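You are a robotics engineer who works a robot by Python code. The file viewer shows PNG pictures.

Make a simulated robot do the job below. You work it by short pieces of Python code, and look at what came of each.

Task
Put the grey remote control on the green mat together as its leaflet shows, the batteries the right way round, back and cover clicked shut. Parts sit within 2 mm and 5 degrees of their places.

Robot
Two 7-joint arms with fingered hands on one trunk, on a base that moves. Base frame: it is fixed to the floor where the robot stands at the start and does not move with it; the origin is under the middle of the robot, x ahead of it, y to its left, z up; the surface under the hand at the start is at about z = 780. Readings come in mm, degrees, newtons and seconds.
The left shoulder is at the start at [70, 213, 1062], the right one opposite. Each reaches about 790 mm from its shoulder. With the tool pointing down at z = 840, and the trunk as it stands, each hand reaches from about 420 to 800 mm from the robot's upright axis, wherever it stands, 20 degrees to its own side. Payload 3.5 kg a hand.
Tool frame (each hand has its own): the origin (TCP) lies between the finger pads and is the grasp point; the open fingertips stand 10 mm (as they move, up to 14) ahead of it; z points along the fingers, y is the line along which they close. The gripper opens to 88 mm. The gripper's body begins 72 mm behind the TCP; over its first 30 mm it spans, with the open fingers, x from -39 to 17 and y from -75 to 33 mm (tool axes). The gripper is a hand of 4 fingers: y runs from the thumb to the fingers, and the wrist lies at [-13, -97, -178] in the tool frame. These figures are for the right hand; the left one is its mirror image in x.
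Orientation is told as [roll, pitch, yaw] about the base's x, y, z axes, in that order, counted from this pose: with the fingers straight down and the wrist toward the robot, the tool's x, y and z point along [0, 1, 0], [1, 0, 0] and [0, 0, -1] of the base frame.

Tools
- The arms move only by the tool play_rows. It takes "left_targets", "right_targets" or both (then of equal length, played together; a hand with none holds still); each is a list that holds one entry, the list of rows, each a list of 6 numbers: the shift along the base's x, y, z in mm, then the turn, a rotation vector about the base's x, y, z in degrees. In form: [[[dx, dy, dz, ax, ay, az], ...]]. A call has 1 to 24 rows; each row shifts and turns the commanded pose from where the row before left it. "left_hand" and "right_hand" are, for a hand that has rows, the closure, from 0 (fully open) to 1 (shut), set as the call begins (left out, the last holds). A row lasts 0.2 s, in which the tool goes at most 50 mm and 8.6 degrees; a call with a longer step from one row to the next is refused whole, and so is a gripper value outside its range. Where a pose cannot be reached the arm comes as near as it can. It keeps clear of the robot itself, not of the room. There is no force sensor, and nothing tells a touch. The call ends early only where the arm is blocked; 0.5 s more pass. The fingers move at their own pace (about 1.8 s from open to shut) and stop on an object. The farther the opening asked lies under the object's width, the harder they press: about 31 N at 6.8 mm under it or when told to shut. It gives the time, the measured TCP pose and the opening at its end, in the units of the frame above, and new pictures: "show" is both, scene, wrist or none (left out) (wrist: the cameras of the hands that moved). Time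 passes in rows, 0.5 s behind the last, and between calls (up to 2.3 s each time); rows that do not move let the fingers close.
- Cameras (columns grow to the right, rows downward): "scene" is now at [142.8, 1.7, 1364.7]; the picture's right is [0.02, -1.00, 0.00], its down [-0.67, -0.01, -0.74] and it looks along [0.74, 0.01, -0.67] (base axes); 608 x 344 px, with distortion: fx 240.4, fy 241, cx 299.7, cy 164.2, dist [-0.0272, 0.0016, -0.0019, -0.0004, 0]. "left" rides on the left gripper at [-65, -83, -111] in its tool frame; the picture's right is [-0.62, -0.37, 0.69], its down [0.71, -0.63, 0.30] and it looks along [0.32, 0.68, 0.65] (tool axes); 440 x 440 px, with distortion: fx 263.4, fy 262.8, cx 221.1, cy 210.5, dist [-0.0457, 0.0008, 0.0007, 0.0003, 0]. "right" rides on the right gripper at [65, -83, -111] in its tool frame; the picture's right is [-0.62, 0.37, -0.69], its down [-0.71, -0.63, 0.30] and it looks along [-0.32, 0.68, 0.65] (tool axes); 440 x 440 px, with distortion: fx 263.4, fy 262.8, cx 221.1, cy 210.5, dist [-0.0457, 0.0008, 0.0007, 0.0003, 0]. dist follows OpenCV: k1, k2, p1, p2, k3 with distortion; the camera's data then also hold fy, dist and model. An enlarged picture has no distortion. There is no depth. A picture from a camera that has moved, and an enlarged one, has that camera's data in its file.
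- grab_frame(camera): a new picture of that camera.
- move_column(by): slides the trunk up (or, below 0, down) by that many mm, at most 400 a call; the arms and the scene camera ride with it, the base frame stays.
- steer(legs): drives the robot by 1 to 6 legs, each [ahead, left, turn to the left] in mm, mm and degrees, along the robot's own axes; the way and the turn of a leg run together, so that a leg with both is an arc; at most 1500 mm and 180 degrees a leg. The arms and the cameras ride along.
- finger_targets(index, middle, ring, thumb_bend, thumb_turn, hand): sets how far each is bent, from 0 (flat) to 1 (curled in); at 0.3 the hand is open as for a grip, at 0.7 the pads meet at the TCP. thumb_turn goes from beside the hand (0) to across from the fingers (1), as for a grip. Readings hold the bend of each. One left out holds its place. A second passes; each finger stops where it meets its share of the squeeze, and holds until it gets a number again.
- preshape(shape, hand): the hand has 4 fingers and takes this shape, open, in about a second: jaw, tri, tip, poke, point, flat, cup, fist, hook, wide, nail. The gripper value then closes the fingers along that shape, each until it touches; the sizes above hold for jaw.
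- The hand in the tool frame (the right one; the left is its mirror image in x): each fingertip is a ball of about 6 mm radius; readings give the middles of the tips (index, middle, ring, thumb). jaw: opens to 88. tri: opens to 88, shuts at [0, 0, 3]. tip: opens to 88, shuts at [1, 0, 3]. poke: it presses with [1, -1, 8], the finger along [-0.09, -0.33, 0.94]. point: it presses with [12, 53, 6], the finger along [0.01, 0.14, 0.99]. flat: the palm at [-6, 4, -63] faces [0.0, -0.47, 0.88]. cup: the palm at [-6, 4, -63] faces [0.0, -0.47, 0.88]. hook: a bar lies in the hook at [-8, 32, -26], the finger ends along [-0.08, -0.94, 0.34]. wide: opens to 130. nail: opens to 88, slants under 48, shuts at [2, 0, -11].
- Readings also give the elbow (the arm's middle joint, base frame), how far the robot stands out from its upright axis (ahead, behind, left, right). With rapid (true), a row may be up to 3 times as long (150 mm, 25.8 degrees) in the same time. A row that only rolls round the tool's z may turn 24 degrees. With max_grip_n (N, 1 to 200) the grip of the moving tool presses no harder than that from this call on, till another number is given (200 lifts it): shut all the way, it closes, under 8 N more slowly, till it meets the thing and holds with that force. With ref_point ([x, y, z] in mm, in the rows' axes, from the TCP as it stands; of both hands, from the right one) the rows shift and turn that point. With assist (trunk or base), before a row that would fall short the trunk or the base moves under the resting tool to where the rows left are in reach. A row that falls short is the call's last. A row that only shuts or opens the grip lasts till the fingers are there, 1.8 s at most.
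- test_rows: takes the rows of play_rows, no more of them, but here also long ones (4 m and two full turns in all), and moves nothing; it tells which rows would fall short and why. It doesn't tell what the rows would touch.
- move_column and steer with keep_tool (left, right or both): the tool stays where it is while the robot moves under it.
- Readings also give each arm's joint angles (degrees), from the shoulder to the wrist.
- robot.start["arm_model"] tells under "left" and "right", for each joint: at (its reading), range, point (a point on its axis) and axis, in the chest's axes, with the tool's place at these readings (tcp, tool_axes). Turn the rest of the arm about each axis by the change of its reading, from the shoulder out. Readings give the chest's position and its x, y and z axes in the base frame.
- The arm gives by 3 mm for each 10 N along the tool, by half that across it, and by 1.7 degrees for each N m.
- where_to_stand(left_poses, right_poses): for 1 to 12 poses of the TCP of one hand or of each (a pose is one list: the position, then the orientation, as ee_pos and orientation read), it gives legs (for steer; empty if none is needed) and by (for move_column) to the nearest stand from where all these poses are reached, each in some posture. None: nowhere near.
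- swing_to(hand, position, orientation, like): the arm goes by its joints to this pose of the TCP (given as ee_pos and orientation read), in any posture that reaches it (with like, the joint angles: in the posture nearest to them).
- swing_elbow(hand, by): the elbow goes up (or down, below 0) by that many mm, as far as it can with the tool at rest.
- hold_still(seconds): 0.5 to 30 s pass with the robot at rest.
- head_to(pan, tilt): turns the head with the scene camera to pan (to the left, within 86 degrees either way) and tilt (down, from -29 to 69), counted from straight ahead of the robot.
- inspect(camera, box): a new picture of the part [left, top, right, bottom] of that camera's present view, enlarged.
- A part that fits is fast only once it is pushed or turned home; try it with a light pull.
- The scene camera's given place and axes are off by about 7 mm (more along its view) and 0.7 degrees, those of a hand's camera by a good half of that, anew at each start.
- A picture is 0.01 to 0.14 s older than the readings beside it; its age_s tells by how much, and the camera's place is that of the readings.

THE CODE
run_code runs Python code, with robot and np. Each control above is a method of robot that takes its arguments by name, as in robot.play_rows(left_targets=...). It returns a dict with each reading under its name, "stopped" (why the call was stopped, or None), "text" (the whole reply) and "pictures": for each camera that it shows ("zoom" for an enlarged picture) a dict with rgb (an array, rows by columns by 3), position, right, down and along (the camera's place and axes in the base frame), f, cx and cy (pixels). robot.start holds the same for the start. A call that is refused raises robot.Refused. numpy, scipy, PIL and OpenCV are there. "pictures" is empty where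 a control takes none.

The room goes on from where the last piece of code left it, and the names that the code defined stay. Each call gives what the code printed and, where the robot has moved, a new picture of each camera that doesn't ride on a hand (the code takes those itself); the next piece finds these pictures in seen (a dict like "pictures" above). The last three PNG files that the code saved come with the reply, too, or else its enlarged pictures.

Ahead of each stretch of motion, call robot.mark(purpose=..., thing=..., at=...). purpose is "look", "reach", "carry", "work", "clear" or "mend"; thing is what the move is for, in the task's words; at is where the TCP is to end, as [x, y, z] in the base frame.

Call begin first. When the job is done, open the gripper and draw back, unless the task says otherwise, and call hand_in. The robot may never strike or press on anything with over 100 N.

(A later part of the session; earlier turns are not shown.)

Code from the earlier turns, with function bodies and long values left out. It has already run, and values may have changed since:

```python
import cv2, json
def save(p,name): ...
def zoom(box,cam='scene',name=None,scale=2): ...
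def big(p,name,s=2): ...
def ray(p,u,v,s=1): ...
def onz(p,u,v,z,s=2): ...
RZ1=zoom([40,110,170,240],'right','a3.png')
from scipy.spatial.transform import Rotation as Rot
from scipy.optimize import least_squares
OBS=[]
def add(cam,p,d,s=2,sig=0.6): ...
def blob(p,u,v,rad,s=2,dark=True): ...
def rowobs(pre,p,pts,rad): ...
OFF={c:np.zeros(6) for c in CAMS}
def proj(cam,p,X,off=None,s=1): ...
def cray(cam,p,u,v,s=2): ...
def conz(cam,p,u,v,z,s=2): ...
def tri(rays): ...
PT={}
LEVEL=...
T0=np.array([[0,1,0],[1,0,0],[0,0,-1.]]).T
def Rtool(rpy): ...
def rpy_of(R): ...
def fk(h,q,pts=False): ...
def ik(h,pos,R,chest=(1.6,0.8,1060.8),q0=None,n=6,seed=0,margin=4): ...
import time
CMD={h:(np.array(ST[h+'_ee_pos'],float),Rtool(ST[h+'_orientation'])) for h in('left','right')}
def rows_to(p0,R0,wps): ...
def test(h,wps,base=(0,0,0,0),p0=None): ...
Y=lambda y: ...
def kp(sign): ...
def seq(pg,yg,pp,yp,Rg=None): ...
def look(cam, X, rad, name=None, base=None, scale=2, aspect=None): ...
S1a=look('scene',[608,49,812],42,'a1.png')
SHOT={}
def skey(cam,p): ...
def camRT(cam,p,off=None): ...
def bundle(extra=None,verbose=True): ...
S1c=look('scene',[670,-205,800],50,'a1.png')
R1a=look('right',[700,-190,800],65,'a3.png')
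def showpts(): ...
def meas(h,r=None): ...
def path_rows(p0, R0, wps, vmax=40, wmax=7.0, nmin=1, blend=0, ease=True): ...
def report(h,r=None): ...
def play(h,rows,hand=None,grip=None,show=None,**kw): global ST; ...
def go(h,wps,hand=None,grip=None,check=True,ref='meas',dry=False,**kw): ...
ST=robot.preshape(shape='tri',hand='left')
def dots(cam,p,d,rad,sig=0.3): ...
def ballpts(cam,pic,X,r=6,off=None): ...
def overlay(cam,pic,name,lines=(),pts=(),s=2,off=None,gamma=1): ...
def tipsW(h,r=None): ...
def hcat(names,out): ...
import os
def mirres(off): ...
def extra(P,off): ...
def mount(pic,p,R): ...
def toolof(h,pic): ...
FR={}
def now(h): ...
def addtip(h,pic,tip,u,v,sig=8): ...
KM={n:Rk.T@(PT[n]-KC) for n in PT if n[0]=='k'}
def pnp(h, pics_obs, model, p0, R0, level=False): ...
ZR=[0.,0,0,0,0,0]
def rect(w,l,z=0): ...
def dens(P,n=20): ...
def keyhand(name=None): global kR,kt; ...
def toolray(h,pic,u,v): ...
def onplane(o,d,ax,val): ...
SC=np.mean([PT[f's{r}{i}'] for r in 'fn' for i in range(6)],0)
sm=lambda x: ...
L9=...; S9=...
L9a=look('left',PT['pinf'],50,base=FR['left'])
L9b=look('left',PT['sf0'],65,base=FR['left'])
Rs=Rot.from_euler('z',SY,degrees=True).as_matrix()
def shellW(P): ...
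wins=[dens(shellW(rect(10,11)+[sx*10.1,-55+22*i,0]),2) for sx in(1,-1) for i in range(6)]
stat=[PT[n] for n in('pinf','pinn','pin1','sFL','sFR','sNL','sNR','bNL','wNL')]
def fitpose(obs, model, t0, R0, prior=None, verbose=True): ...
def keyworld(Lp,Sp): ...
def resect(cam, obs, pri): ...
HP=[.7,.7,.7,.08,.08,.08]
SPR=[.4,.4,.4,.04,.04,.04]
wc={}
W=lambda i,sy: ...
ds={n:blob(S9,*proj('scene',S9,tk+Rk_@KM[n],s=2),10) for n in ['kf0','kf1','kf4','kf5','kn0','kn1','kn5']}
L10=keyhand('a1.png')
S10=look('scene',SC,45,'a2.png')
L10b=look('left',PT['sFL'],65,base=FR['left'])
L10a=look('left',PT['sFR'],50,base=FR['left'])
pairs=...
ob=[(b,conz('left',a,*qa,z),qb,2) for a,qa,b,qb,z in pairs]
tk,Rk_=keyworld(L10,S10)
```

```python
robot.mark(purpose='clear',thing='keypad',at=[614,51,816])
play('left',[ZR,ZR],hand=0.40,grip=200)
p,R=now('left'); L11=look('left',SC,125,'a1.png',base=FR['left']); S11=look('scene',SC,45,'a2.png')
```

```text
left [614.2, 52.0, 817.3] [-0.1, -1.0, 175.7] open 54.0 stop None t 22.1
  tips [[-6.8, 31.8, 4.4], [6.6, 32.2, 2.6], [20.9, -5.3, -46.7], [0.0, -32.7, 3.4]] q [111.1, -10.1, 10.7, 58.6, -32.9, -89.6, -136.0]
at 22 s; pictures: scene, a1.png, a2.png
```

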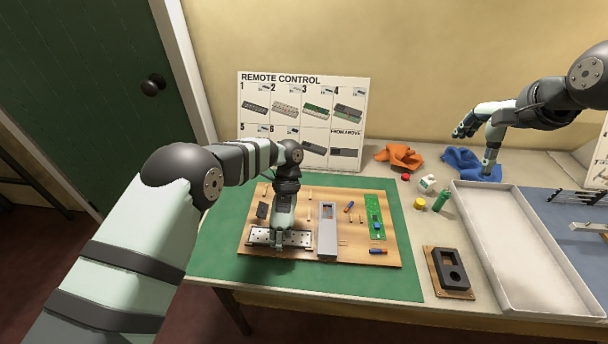

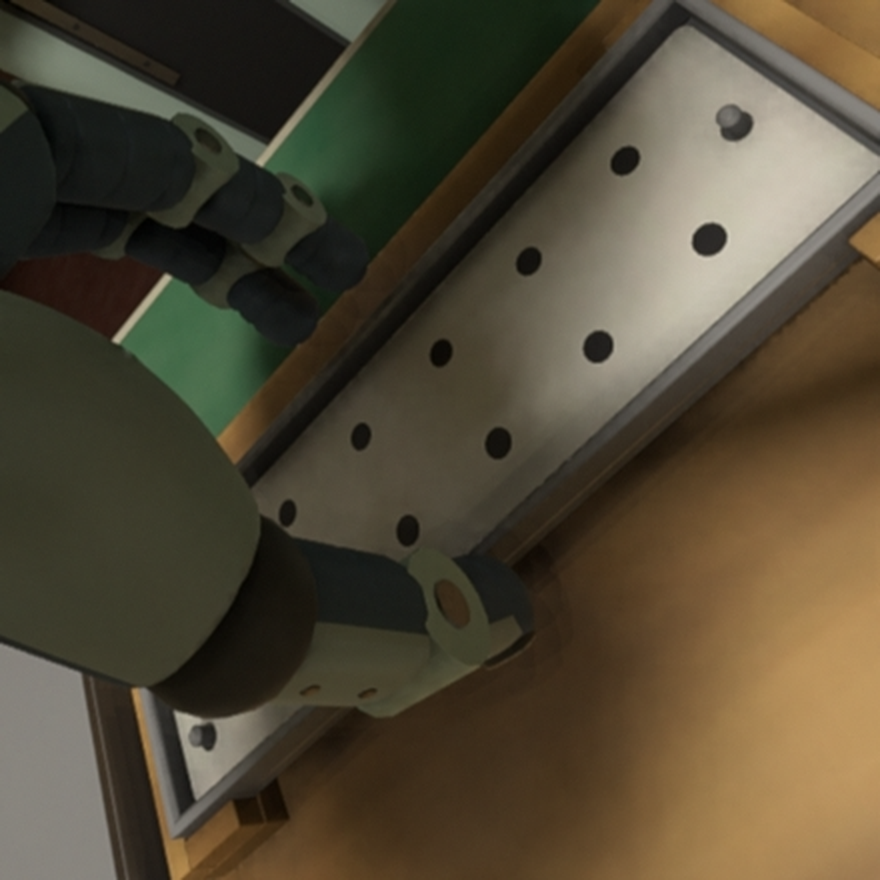

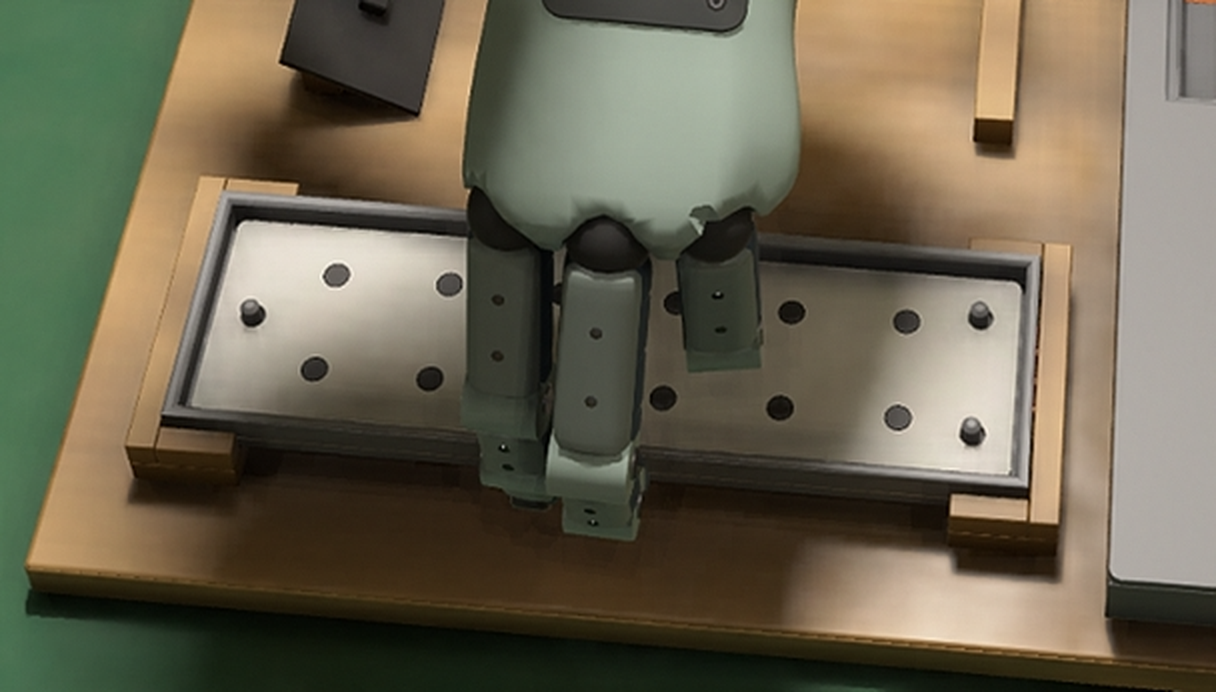

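```python
SHOT[skey('scene',S11)]=SHOT[skey('scene',S9)]
print([Rs.T@(conz('scene',S11,*blob(S11,*q,10),803.1)-SC) for q in [(337,275),(314,369),(906,321),(898,417)]])
bl=[tri([cray('scene',S1c,*a),cray('right',R1a,*b),cray('right',RZ1,*c)]) for a,b,c in [((608,367),(185,590),(454,437)),((669,369),(240,638),(492,478)),((679,428),(167,694),(446,511)),((615,426),(109,641),(407,472))]]
for b in bl: print(b)
PC=(PT['ph1']+(PT['phl']+PT['phr'])/2)/2; v=PT['ph1']-(PT['phl']+PT['phr'])/2; PY=np.degrees(np.arctan2(v[1],v[0])); print(PC,PY,np.linalg.norm(v))
print('block bottom',conz('scene',S1c,612,449,794),conz('scene',S1c,673,452,794))
print('corners',[conz('scene',S1c,*q,794) for q in [(479,16),(640,27),(757,577),(563,566)]])
S12=look('scene',[655,-205,798],24,'a1.png')
R12=look('right',[655,-205,798],30,'a2.png')
```

```text
[array([ 9.95, 54.8 ,  2.02]), array([-10.25,  54.61,   2.02]), array([ 10.03, -55.  ,   2.02]), array([-10.08, -55.22,   2.02])]
(array([ 662.18, -196.77,  803.25]), [np.float64(0.14684946374645302), np.float64(0.22916923284091104), np.float64(0.13987065725431183)])
(array([ 661.24, -209.8 ,  804.13]), [np.float64(0.2891731331393748), np.float64(0.14927689420523427), np.float64(0.3441845678013465)])
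(array([ 646.02, -209.05,  803.48]), [np.float64(0.7898274699226597), np.float64(0.6518497349739959), np.float64(0.7056669187761636)])
(array([ 647.62, -195.93,  801.28]), [np.float64(0.7459424654298079), np.float64(0.17802872031209427), np.float64(0.5732420159869248)])
[ 694.45 -204.82  794.01] -2.7804793799984577 138.3977853238008
block bottom [ 647.3  -196.53  794.  ] [ 646.91 -209.87  794.  ]
corners [array([ 772.02, -188.34,  794.  ]), array([ 769.5 , -228.38,  794.  ]), array([ 616.86, -221.13,  794.  ]), array([ 618.34, -180.22,  794.  ])]
at 22 s; pictures: a1.png, a2.png
```

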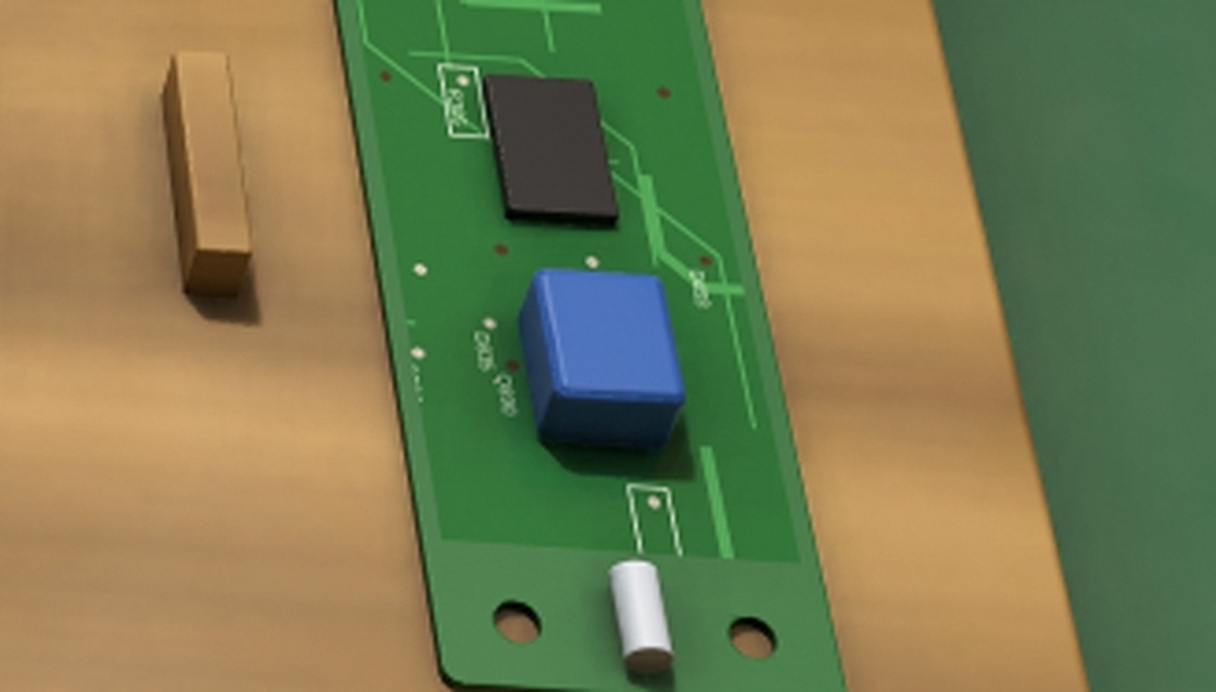

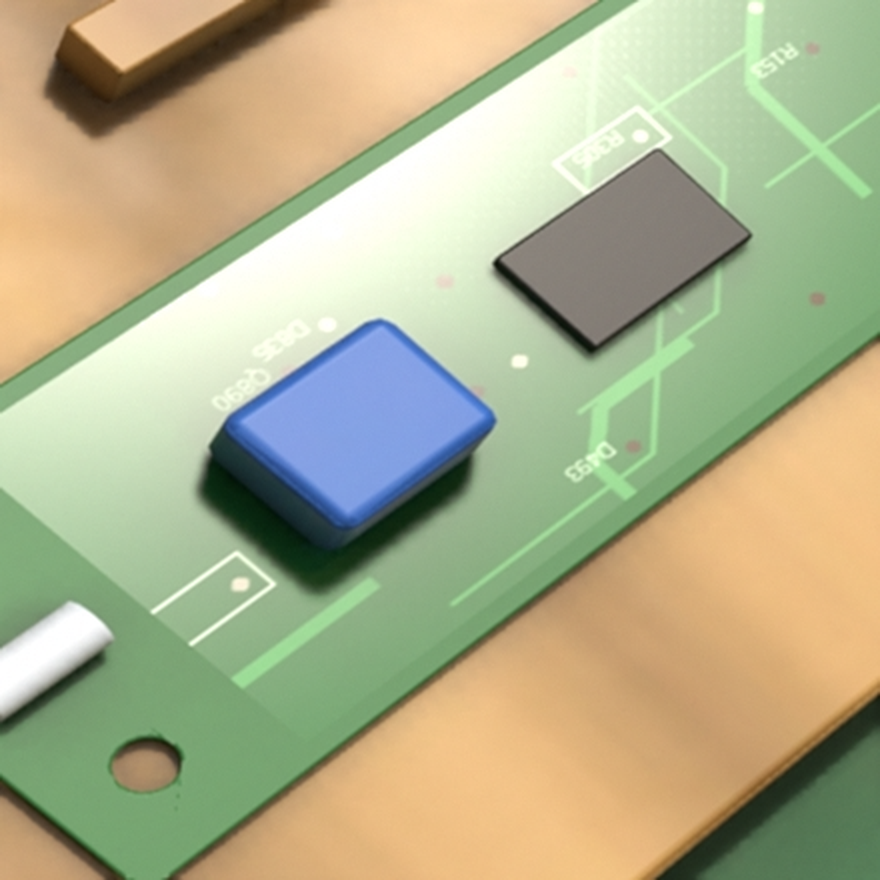

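```python
def pad(rows,n,front=0): 
    rows=[ZR]*front+list(rows); return rows+[ZR]*(n-len(rows))
def play2(lrows,rrows,lh=None,rh=None,check=True):
    global ST
    n=max(len(lrows),len(rrows)); lrows=pad(lrows,n); rrows=pad(rrows,n)
    if check:
        t=robot.test_rows(left_targets=[lrows],right_targets=[rrows])['text']
        if 'every row is in reach' not in t: print('NOT MOVED',t); return None
    a=dict(left_targets=[lrows],right_targets=[rrows])
    if lh is not None: a['left_hand']=lh
    if rh is not None: a['right_hand']=rh
    ST=robot.play_rows(**a)
    for h,rows in(('left',lrows),('right',rrows)):
        p,R=CMD[h]
        for w in rows: p=p+w[:3]; R=Rot.from_rotvec(np.radians(w[3:])).as_matrix()@R
        CMD[h]=(p,R); report(h)
    if ST['stopped'] or 'short' in ST['text']: print(ST['text'])
    return ST
BK=np.array([654.4,-202.9,804.])
robot.mark(purpose='reach',thing='circuit board',at=[654,-203,804])
ST=robot.preshape(shape='tip',hand='right'); report('right')
lrows=path_rows(*meas('left'),[([614.5,52,850],Y(172)),([680,185,885],Y(-94))],vmax=35,wmax=7.5,blend=1)
rrows=path_rows(*meas('right'),[([650,-207,880],Y(PY)),([BK[0],BK[1],835],Y(PY))],vmax=26,blend=1)
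print(len(lrows),len(rrows))
play2(lrows,pad(rrows,len(lrows),front=max(0,len(lrows)-len(rrows))),rh=0.72)
p,R=now('right'); print(p,rpy_of(R)); big(FR['right'],'a1.png'); p,R=now('left'); big(FR['left'],'a2.png')
```

```text
right [622.7, -299.5, 1084.7] [0.0, 0.1, 0.0] open 88.0 stop None t 23.0
  tips [[1.3, 48.6, 1.6], [-6.6, -2.9, -38.0], [-21.5, -6.3, -41.9], [0.3, -49.9, 1.0]] q [170.0, -12.0, -33.9, 108.9, -36.4, -27.4, 1.3]
15 12
left [678.6, 184.3, 883.9] [0.0, 0.3, -94.1] open 54.3 stop None t 27.2
  tips [[-6.8, 31.8, 4.4], [6.6, 32.2, 2.6], [20.6, -5.3, -45.9], [0.0, -32.7, 3.4]] q [126.9, 27.2, 18.1, 77.8, -9.7, -58.9, -94.5]
right [654.0, -201.7, 835.5] [-0.1, 0.3, -2.8] open 24.3 stop None t 27.2
  tips [[1.1, 18.1, 2.8], [-6.4, -3.1, -38.5], [-20.5, -6.6, -46.1], [0.0, -18.7, 2.6]] q [141.4, -11.3, -4.7, 118.7, -5.8, 14.0, 10.6]
[ 653.78 -201.83  835.03] [-0.2   0.17 -2.9 ]
at 27 s; pictures: scene, a1.png, a2.png
```

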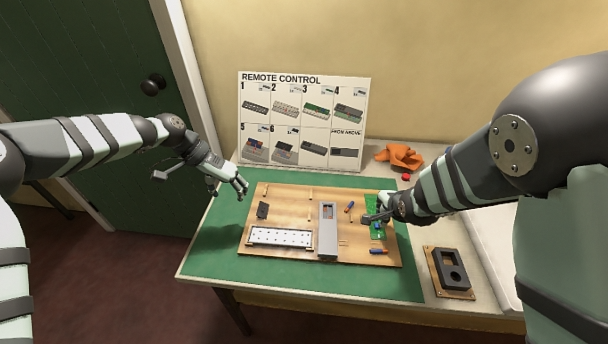

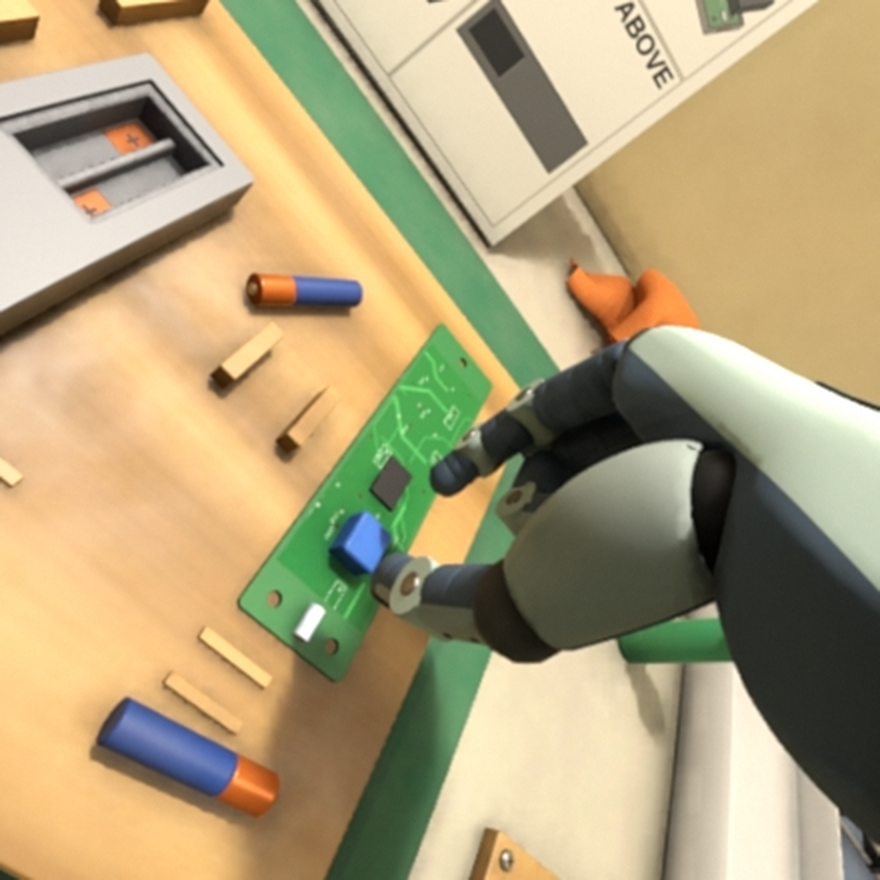

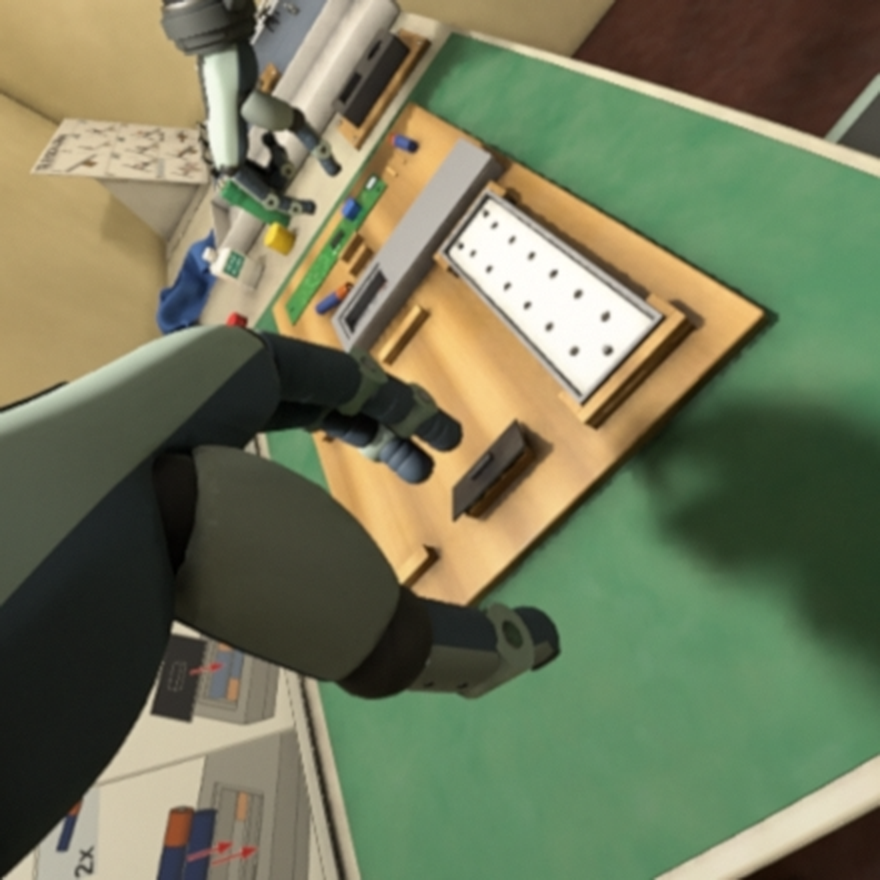

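```python
R13=look('right',[660,-203,796],105,'a1.png',base=FR['right']); L13=look('left',SC,75,'a2.png',base=FR['left']); S13=look('scene',SC,45,'a3.png')
Rp=Rot.from_euler('z',PY,degrees=True).as_matrix()
PM={}
for n,q in dict(v1=(585,102),v2=(618,193),v3=(636,363),v4=(535,127),v5=(560,174),v6=(578,170),v7=(547,216),v8=(553,367),v9=(552,407),v10=(586,393),v11=(665,477),v12=(572,276),v13=(648,228)).items():
    PM[n]=Rp.T@(conz('scene',S1c,*blob(S1c,*q,3.2,dark=False),794.0)-PC)
PM['h1']=np.array([69.2,0,0]);PM['hl']=np.array([-69.2,12,0]);PM['hr']=np.array([-69.2,-12,0])
print({n:(PM[n].round(1).tolist(),proj('right',R13,PC+Rp@PM[n],s=2).round().tolist()) for n in PM})
```

```text
{'v1': ([50.6, -2.3, -0.0], [631.0, 145.0]), 'v2': ([23.2, -6.2, -0.0], [596.0, 238.0]), 'v3': ([-24.7, -2.7, -0.0], [480.0, 403.0]), 'v4': ([41.9, 11.0, -0.0], [578.0, 124.0]), 'v5': ([28.1, 6.9, -0.0], [564.0, 177.0]), 'v6': ([29.4, 2.4, -0.0], [581.0, 189.0]), 'v7': ([15.2, 11.8, -0.0], [523.0, 199.0]), 'v8': ([-27.0, 16.1, -0.0], [400.0, 339.0]), 'v9': ([-37.6, 17.8, -0.0], [359.0, 380.0]), 'v10': ([-33.3, 9.6, -0.0], [407.0, 393.0]), 'v11': ([-53.6, -4.6, -0.0], [405.0, 551.0]), 'v12': ([-1.1, 7.4, -0.0], [501.0, 271.0]), 'v13': ([13.3, -11.2, -0.0], [593.0, 288.0]), 'h1': ([69.2, 0.0, 0.0], [653.0, 91.0]), 'hl': ([-69.2, 12.0, 0.0], [269.0, 573.0]), 'hr': ([-69.2, -12.0, 0.0], [387.0, 671.0])}
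at 27 s; pictures: a1.png, a2.png, a3.png
```

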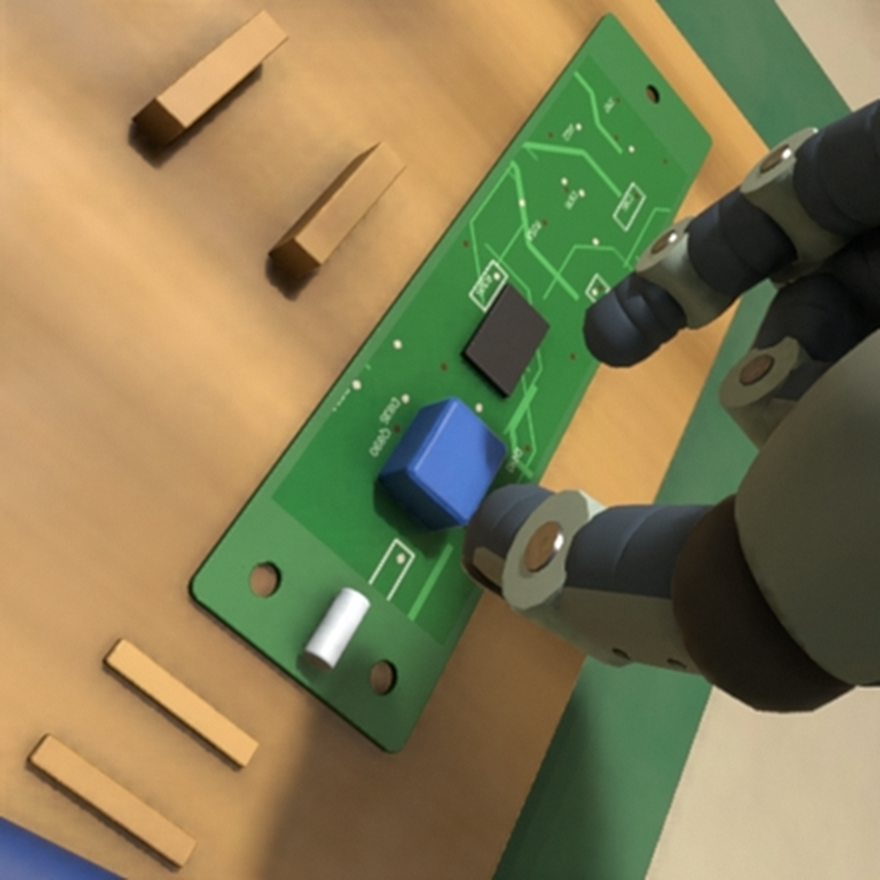

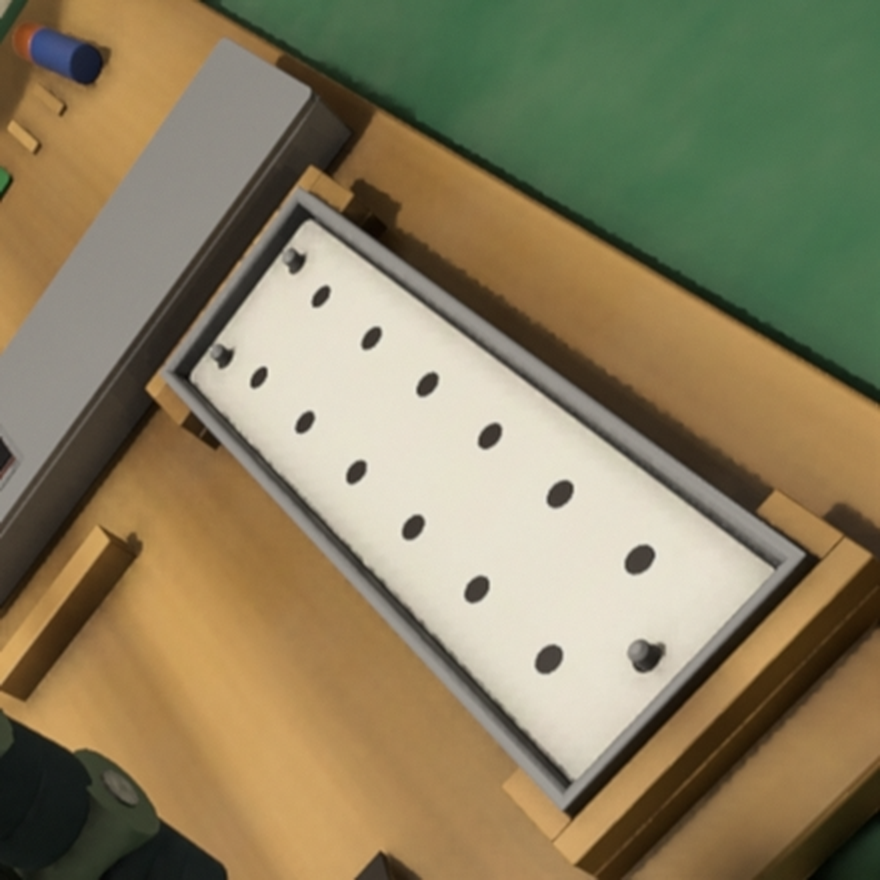

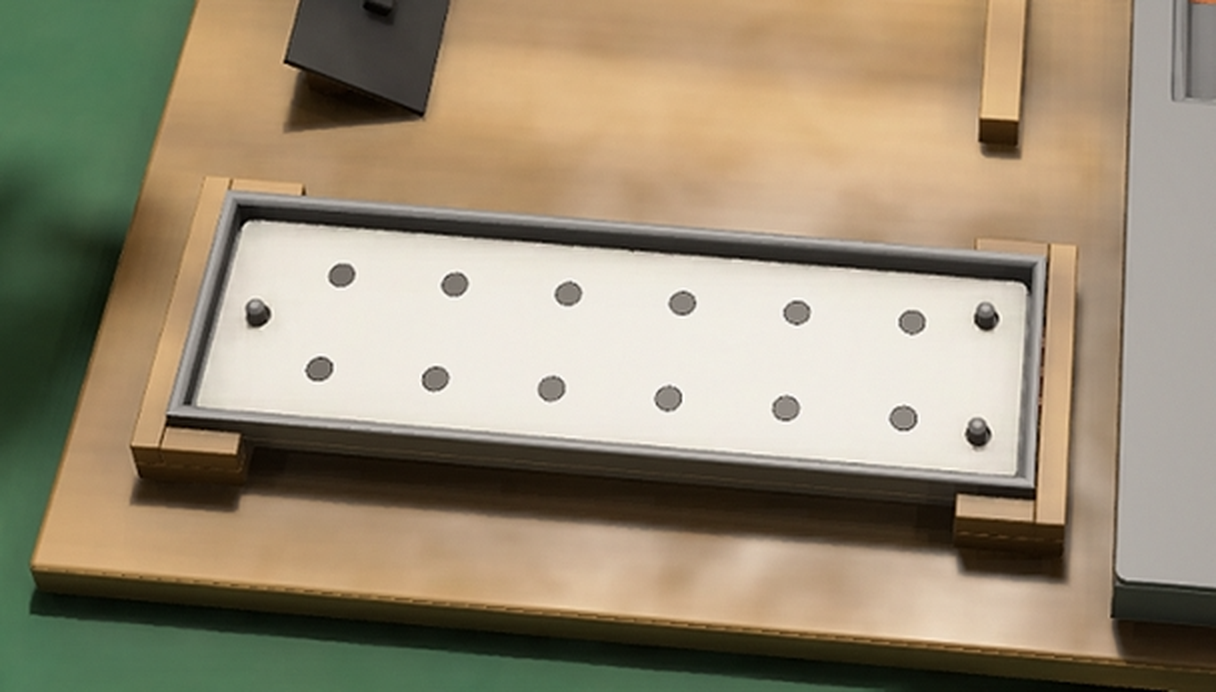

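```python
src=open(__file__).read() if False else None
dots('scene',S13,{**{f'qf{i}':q for i,q in enumerate([(341,274),(454,284),(568,293),(682,302),(796,312),(911,321)])},**{f'qn{i}':q for i,q in enumerate([(319,369),(435,378),(551,388),(668,398),(785,408),(903,418)])}},10)
dots('left',L13,{**{f'qf{i}':q for i,q in enumerate([(548,659),(477,589),(413,527),(356,471),(305,422),(259,377)])},**{f'qn{i}':q for i,q in enumerate([(639,559),(560,493),(490,435),(427,384),(371,338),(321,296)])}},10.5)
dots('left',L11,dict(qn0=(625,160),qn1=(529,261),qn2=(441,352),qn3=(361,436),qf0=(709,239),qf1=(598,346),qf2=(498,443)),12,sig=0.4)
add('scene',S13,dict(wNL=(30,568),cNL=(284,63),cNR=(424,115),pin1=(255,304),pinf=(986,307),pinn=(977,423)),sig=0.8)
add('left',L13,dict(pin1=(639,647),pinf=(217,349),pinn=(289,254),cNR=(383,852)),sig=0.8)
vq=dict(v1=(631,149),v2=(596,241),v3=(479,408),v4=(578,127),v5=(564,181),v6=(581,193),v7=(522,203),v8=(397,344),v9=(356,385),v10=(405,398),v11=(401,558),v12=(496,276))
dR={n:blob(R13,*q,3.5,dark=False) for n,q in vq.items()}
add('right',R13,dR,sig=0.4); add('right',R13,dict(ph1=(653,94),phl=(265,579),phr=(383,677)))
add('scene',S1c,{n:blob(S1c,*q,3.2,dark=False) for n,q in dict(v1=(585,102),v2=(618,193),v3=(636,363),v4=(535,127),v5=(560,174),v6=(578,170),v7=(547,216),v8=(553,367),v9=(552,407),v10=(586,393),v11=(665,477),v12=(572,276)).items()},sig=0.4)
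add('right',R1a,dict(v1=(541,402),v2=(458,483),v3=(250,610),v4=(466,379),v5=(429,427),v6=(451,439),v11=(119,716),v12=(307,503)))
LEVEL+= [[f'q{r}{i}' for r in 'fn' for i in range(6)]]
for g in LEVEL:
    if 'ph1' in g: g+=list(vq)
import inspect as _i
SPC={'scene':np.array([.3,.3,.3,.03,.03,.03]),'left':np.array([.7,.7,.7,.07,.07,.07]),'right':np.array([.7,.7,.7,.07,.07,.07])}
class _SP:
    pass
shots_=sorted({skey(o[0],o[1]) for o in OBS}); SP=np.array([SPC[k[0]] for k in shots_])
t=time.time(); bundle(extra); print(time.time()-t); showpts()
SC=np.mean([PT[f's{r}{i}'] for r in 'fn' for i in range(6)],0); QC=np.mean([PT[f'q{r}{i}'] for r in 'fn' for i in range(6)],0); print(SC,QC)
```

```text
rms 0.545
scene [-7.46, 2.28, 18.61, -0.63, -0.28, -0.42] [0.89, 0.92, 0.67, 0.08, 0.08, 0.06]
left [0.63, 0.8, 9.68, 0.22, -0.21, 0.14] [0.3, 0.28, 0.51, 0.08, 0.08, 0.07]
right [-4.38, 0.84, 4.96, 0.05, 0.37, 0.04] [0.32, 0.34, 0.57, 0.1, 0.09, 0.07]
pt sd [0.46 0.33 0.56]
shot rms [0.42, 0.57, 0.39, 0.02, 0.02, 0.02]
33.437525272369385
bFL [726.86 -51.44 809.49]; bFR [724.08 -99.21 809.5 ]; bNL [567.47 -41.36 809.49]; batA [ 699.2  -123.7   798.13]; bayFL [719.71 -59.07 809.47]; bayFR [717.69 -90.71 809.51]; bayNL [668.22 -56.02 809.5 ]; bayNR [666.5  -87.44 809.52]; cFL [724.2  118.89 809.18]; cFR [723.18  92.34 793.45]; cNL [672.91 122.   808.92]; cNR [671.84  95.45 793.43]; kf0 [789.14  96.39 804.05]; kf5 [776.47 -12.88 804.05]; kh1 [764.75 -25.64 804.17]; khf [793.48 110.09 803.34]; khn [769.29 112.87 803.47]; kn0 [769.21  98.64 804.04]; kn5 [756.58 -10.6  804.03]; pFL [ 771.01 -188.44  794.66]; ph1 [ 763.   -208.11  794.68]; phl [ 625.56 -189.32  794.67]; phr [ 624.48 -213.26  794.64]; pin1 [619.24 119.56 806.38]; pinf [622.23 -18.77 806.39]; pinn [598.62 -17.43 806.37]; plus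 [708.55 -67.27 796.72]; sFL [644.16 128.81 806.65]; sFR [634.23 -30.66 806.66]; sNL [595.98 131.76 806.66]; sNR [586.11 -27.66 806.65]; sf0 [628.4  104.99 801.19]; sf5 [621.17  -4.77 801.2 ]; sn0 [608.07 106.21 801.17]; sn5 [601.06  -3.53 801.18]; wFL [811.46 139.79 793.11]; wFR [ 785.98 -257.6   793.11]; wNL [572.88 154.18 793.11]; chFL [ 692.53 -199.37  795.4 ]; chFR [ 692.14 -210.5   795.43]; chNL [ 674.74 -198.31  795.39]; chNR [ 674.53 -209.66  795.42]; pd1 [ 744.46 -209.67  794.67]; pd2 [ 717.06 -212.14  794.67]; pd3 [ 669.28 -206.32  794.67]; plus2 [677.87 -79.8  796.75]; qf0 [628.72 104.67 802.8 ]; qf1 [627.3   82.67 802.8 ]; qf2 [625.87  60.69 802.8 ]; qf3 [624.42  38.71 802.8 ]; qf4 [623.02  16.74 802.81]; qf5 [621.6   -5.24 802.8 ]; qn0 [608.69 105.93 802.82]; qn1 [607.3   83.97 802.8 ]; qn2 [605.88  61.95 802.78]; qn3 [604.45  39.96 802.78]; qn4 [603.03  17.99 802.78]; qn5 [601.6   -3.99 802.78]; v1 [ 744.48 -209.61  794.67]; v10 [ 661.25 -193.51  794.68]; v11 [ 640.07 -206.6   794.66]; v12 [ 692.82 -196.89  794.7 ]; v2 [ 716.92 -212.1   794.66]; v3 [ 669.31 -206.24  794.67]; v4 [ 736.37 -195.89  794.67]; v5 [ 722.3  -199.26  794.67]; v6 [ 723.47 -203.87  794.65]; v7 [ 709.51 -193.54  794.79]; v8 [ 668.05 -187.5   794.55]; v9 [ 657.36 -185.13  794.67]
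[614.67  50.72 801.19] [615.16  50.34 802.8 ]
at 27 s; pictures: none, as the robot has not moved
```

```python
PC=(PT['ph1']+(PT['phl']+PT['phr'])/2)/2; v=PT['ph1']-(PT['phl']+PT['phr'])/2; PY=np.degrees(np.arctan2(v[1],v[0])); Rp=Rot.from_euler('z',PY,degrees=True).as_matrix()
PM={n:Rp.T@(PT[n]-PC)*[1,1,0] for n in vq}; PM.update(h1=Rp.T@(PT['ph1']-PC),hl=Rp.T@(PT['phl']-PC),hr=Rp.T@(PT['phr']-PC)); print(PC,PY,PM['h1'],PM['hl'],PM['hr'])
def box(c,sz):
    c=np.array(c,float); a=rect(sz[0],sz[1],0)+c; b=a+[0,0,sz[2]]; return [a,b]+[np.array([a[i],b[i]]) for i in range(4)]
BM=np.array([-40,0,0.])
bx=[L@Rp.T+PC for L in box(BM,(16,14,10))]+[rect(154,41)@Rp.T+PC]
R13b=look('right',BK-[0,0,4],35,base=FR['right'])
overlay('right',R13b,'a1.png',bx); overlay('scene',S12,'a2.png',bx)
pt,pR=pnp('right',[(R13,dR)],PM,[0,40,40],T0.T); print(pt,Rot.from_matrix(T0@pR).as_euler('xyz',degrees=True),'block',pt+pR@BM)
p,R=toolof('right',R13); print(R.T@(PC+Rp@BM-p),SHOT[skey('right',R13)])
```

```text
[ 694.01 -204.7   794.67] -2.82883000133684 [69.08  0.    0.01] [-69.13  11.98   0.  ] [-69.03 -11.98  -0.02]
pnp rms 0.37 sd [0.13 0.23 0.3 ] [0.15 0.3  0.07]
[-0.65 39.67 40.54] [ 0.39 -0.18 -0.01] block [-0.64 -0.33 40.67]
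[-0.74  0.44 40.37] [ 0.53 -0.45  0.17  0.03 -0.01 -0.04]
at 27 s; pictures: a1.png, a2.png
```

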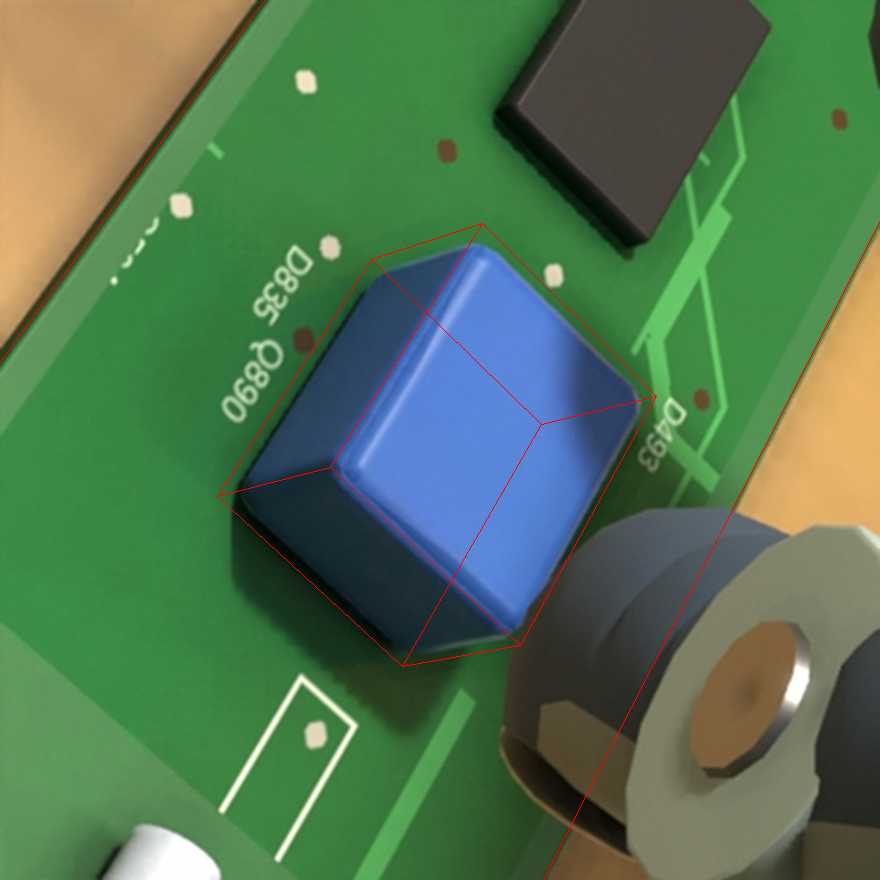

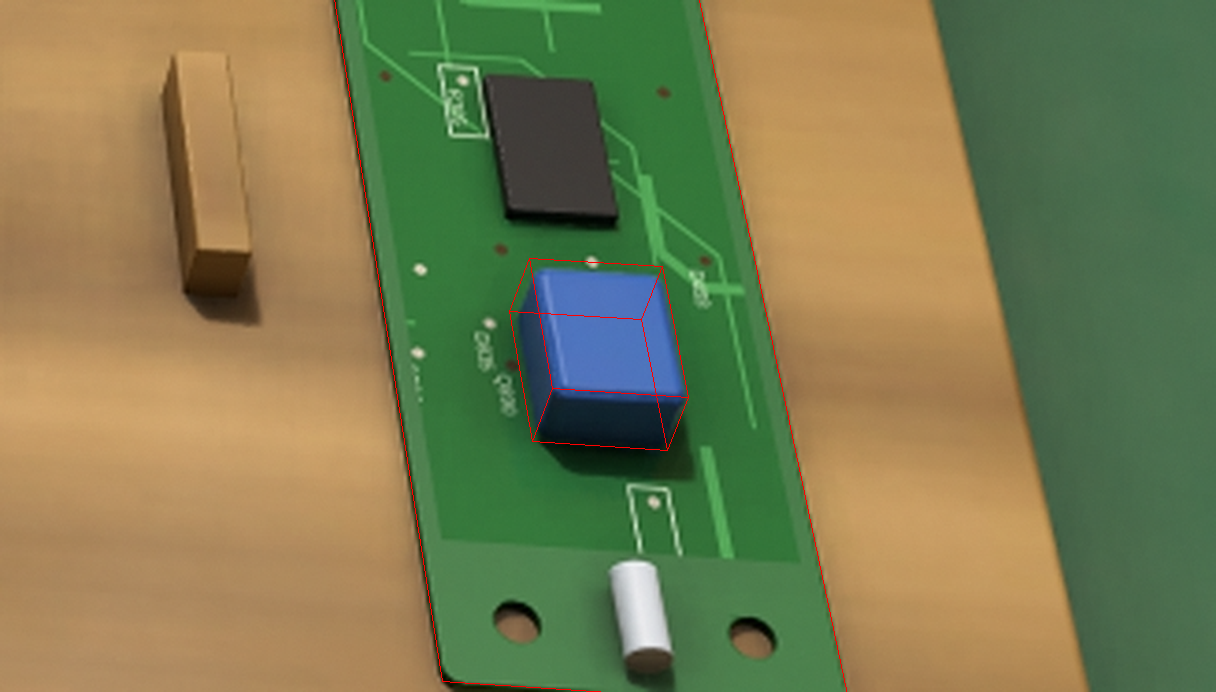

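```python
BM=np.array([-40.2,0,0.])
robot.mark(purpose='reach',thing='circuit board',at=[654,-203,804])
play('right',[[0,-0.5,-7,0,0,0],[0,-0.7,-13,0,0,0],[0,0,-8,0,0,0],[0,0,-2.8,0,0,0]])
PD=['v1','v4','v5','v6','v7','v8','v9','v10','v12']
def pcbhand(guess,name=None,rad=105,use=None):
    global pt,pR
    pt,pR=guess
    p,R=now('right'); pic=look('right',p+R@(pt+pR@np.array([-20,5,0])),rad,name,base=FR['right'])
    return pic
def pcbfit(pic,use,rad=5):
    global pt,pR
    p,R=toolof('right',pic)
    for it in range(2):
        d={n:blob(pic,*proj('right',pic,p+R@(pt+pR@PM[n]),OFF['right'],2),rad,dark=False) for n in use}
        pt,pR=pnp('right',[(pic,d)],PM,pt,pR)
    print('in hand',pt,Rot.from_matrix(T0@pR).as_euler('xyz',degrees=True),'block',pt+pR@BM,'tool',p,rpy_of(R)); return d
R14=pcbhand((pt+[1.2,0,-30.8],pR))
p,R=toolof('right',R14)
overlay('right',R14,'a1.png',[],[p+R@(pt+pR@PM[n]) for n in PM],off=OFF['right'])
```

```text
right [653.4, -201.1, 805.6] [-0.1, 0.0, -2.9] open 24.3 stop None t 28.5
  tips [[1.1, 18.1, 2.8], [-6.4, -3.1, -38.5], [-20.5, -6.6, -46.1], [-0.2, -19.0, 1.7]] q [135.9, -11.1, -4.7, 117.3, -4.9, 18.1, 11.0]
at 28 s; pictures: scene, a1.png
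```

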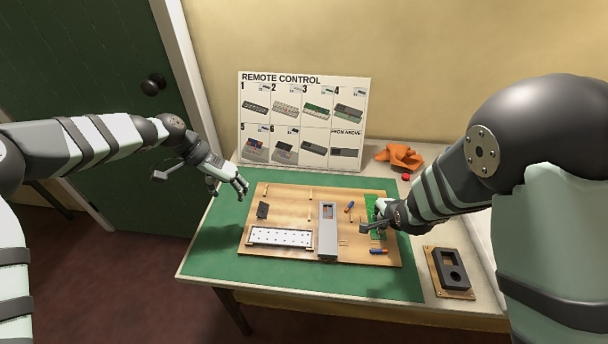

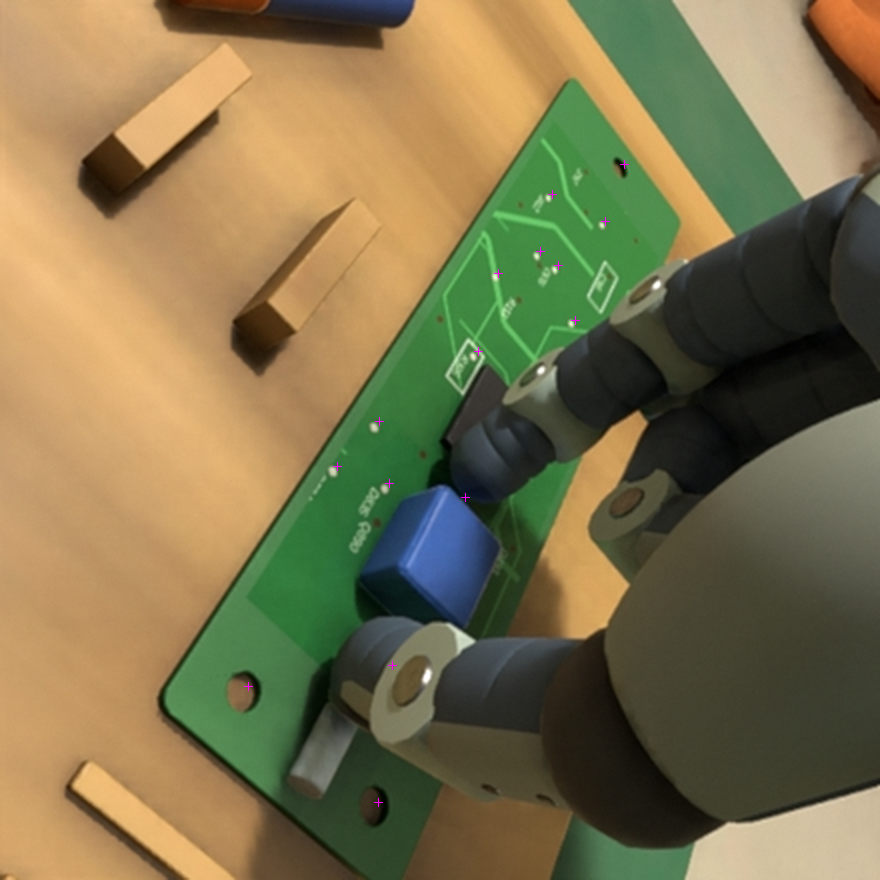

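```python
def vias(pic,dq,rad=4): return {n:blob(pic,*q,rad,dark=False) for n,q in dq.items()}
d=vias(R14,dict(v1=(601,225),v2=(571,323),v4=(548,198),v5=(537,256),v6=(554,269),v7=(495,276),v8=(374,427),v9=(333,471),v10=(384,489),v12=(473,356))); d.update(hl=(242,692),hr=(374,806),h1=(620,167))
pt,pR=pnp('right',[(R14,d)],PM,pt,pR); print(pt,Rot.from_matrix(T0@pR).as_euler('xyz',degrees=True),'block',pt+pR@BM)
```

```text
pnp rms 0.95 sd [0.13 0.22 0.24] [0.14 0.39 0.09]
[ 0.51 39.13 10.66] [ 0.01 -0.05  0.03] block [ 0.48 -1.07 10.7 ]
at 28 s; pictures: none, as the robot has not moved
```

```python
play('right',[[-0.6,0,-1.3,0,0,0]])
play('right',[ZR,ZR],hand=1.0,grip=10)
def pcbtrack(name=None,rad=105):
    global pt,pR
    p,R=now('right'); pic=look('right',p+R@(pt+pR@np.array([-20,5,0])),rad,name,base=FR['right'])
    return pic
R15=pcbtrack('a1.png')
```

```text
right [654.0, -202.0, 805.2] [-0.3, 0.0, -2.8] open 24.2 stop None t 29.0
  tips [[0.6, 18.0, 2.9], [-6.4, -3.1, -38.5], [-20.5, -6.6, -46.1], [-0.5, -18.5, 1.9]] q [135.9, -11.1, -4.7, 117.5, -4.9, 18.4, 10.9]
right [653.3, -202.9, 804.6] [-0.3, 0.0, -2.8] open 13.5 stop None t 30.0
  tips [[-0.4, 11.0, 3.3], [-7.0, -4.0, -39.9], [-20.7, -5.7, -47.0], [-0.2, -12.6, 2.4]] q [135.8, -11.1, -4.7, 117.5, -4.9, 18.5, 10.9]
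at 30 s; pictures: scene, a1.png
```

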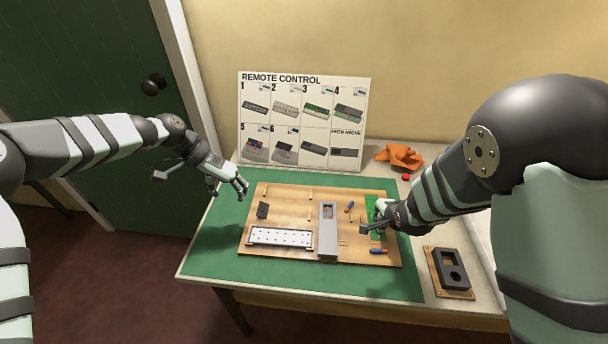

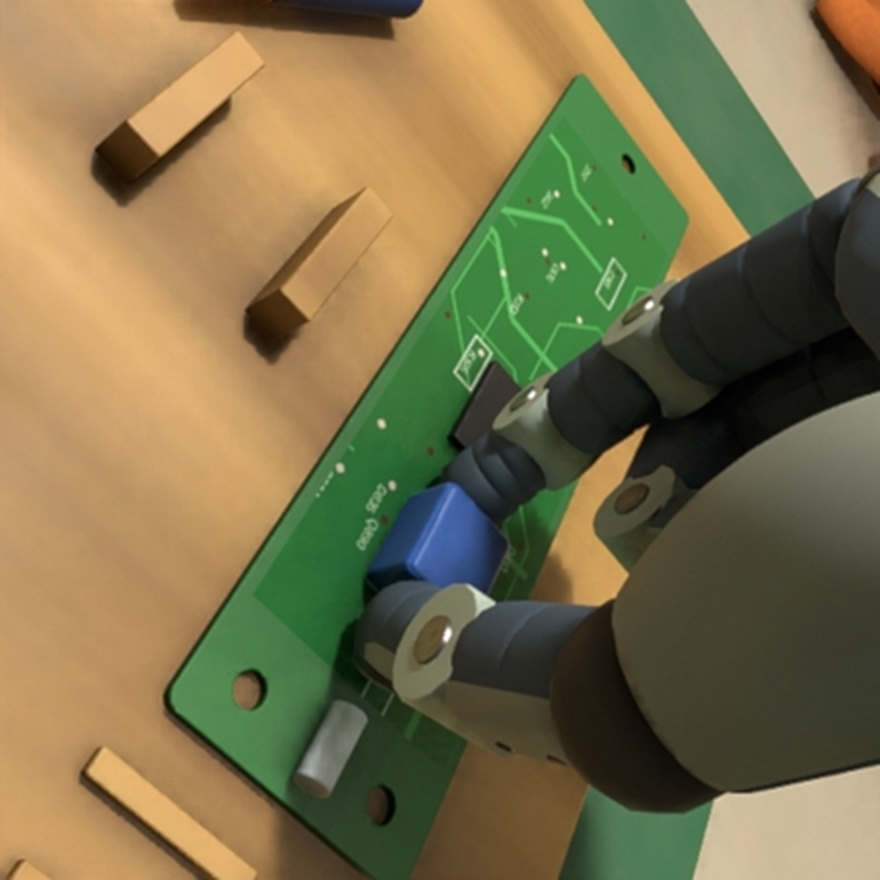

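```python
def whitedots(pic):
    a=pic['rgb'].astype(float); w=np.minimum(a[...,0],a[...,2]*1.2)
    w=cv2.GaussianBlur(w,(0,0),0.9)-cv2.GaussianBlur(w,(0,0),3.0)
    mx=cv2.dilate(w,np.ones((5,5))); yy,xx=np.where((w==mx)&(w>8)); return np.c_[xx,yy]*2+0.5,w[yy,xx]
def matchdots(pic,pred,search=40):
    D,S=whitedots(pic); P=np.array(list(pred.values())); best=None
    for k in range(len(P)):
        for j in np.where(np.linalg.norm(D-P[k],axis=1)<search)[0]:
            sh=D[j]-P[k]; dist=np.linalg.norm(P[:,None]+sh-D[None],axis=2); i=dist.argmin(1); sc=(np.minimum(S[i],30)*np.exp(-(dist.min(1)/5)**2)).sum()
            if best is None or sc>best[0]: best=(sc,sh,i,dist.min(1))
    return {n:blob(pic,*D[best[2][k]],3.5,dark=False) for k,n in enumerate(pred) if best[3][k]<7}
PD=['v1','v2','v4','v5','v6','v7','v8','v9','v10','v12']
def pcbfit(pic,use=PD):
    global pt,pR
    p,R=toolof('right',pic)
    for it in range(2):
        d=matchdots(pic,{n:proj('right',pic,p+R@(pt+pR@PM[n]),OFF['right'],2) for n in use},40 if it==0 else 6)
        pt,pR=pnp('right',[(pic,d)],PM,pt,pR)
    print(len(d),'in hand',pt,Rot.from_matrix(T0@pR).as_euler('xyz',degrees=True),'block',pt+pR@BM,'tool',p,rpy_of(R)); return d
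pcbfit(R15)
robot.mark(purpose='carry',thing='circuit board',at=[612,11,814])
play('right',[[0,0,4,0,0,0],[0,0,8,0,0,0]])
R16=pcbtrack('a1.png'); d=pcbfit(R16)
p,R=now('left'); L16=look('left',PC,50,'a2.png',base=FR['left'])
```

```text
pnp rms 0.48 sd [0.26 0.54 0.53] [0.24 0.37 0.09]
pnp rms 0.48 sd [0.26 0.54 0.53] [0.24 0.37 0.09]
10 in hand [ 0.38 38.58  9.6 ] [ 0.34 -0.17 -0.15] block [ 0.49 -1.62  9.72] tool [ 652.35 -202.11  803.64] [-0.09  0.15 -2.88]
right [653.8, -201.7, 816.0] [-0.3, 0.1, -2.8] open 12.3 stop None t 30.9
  tips [[-0.4, 11.0, 3.3], [-6.8, -2.4, -47.3], [-20.8, -6.6, -53.5], [0.1, -11.4, 1.6]] q [138.1, -11.1, -4.6, 118.2, -5.2, 16.9, 10.7]
pnp rms 1.81 sd [0.89 1.83 1.84] [0.82 1.28 0.3 ]
pnp rms 1.81 sd [0.89 1.83 1.84] [0.82 1.28 0.32]
9 in hand [ 4.32 31.96  4.83] [-0.22  3.02 -0.63] block [ 4.76 -8.19  2.71] tool [ 652.26 -203.05  815.15] [-0.04  0.17 -2.84]
at 31 s; pictures: scene, a1.png, a2.png
```

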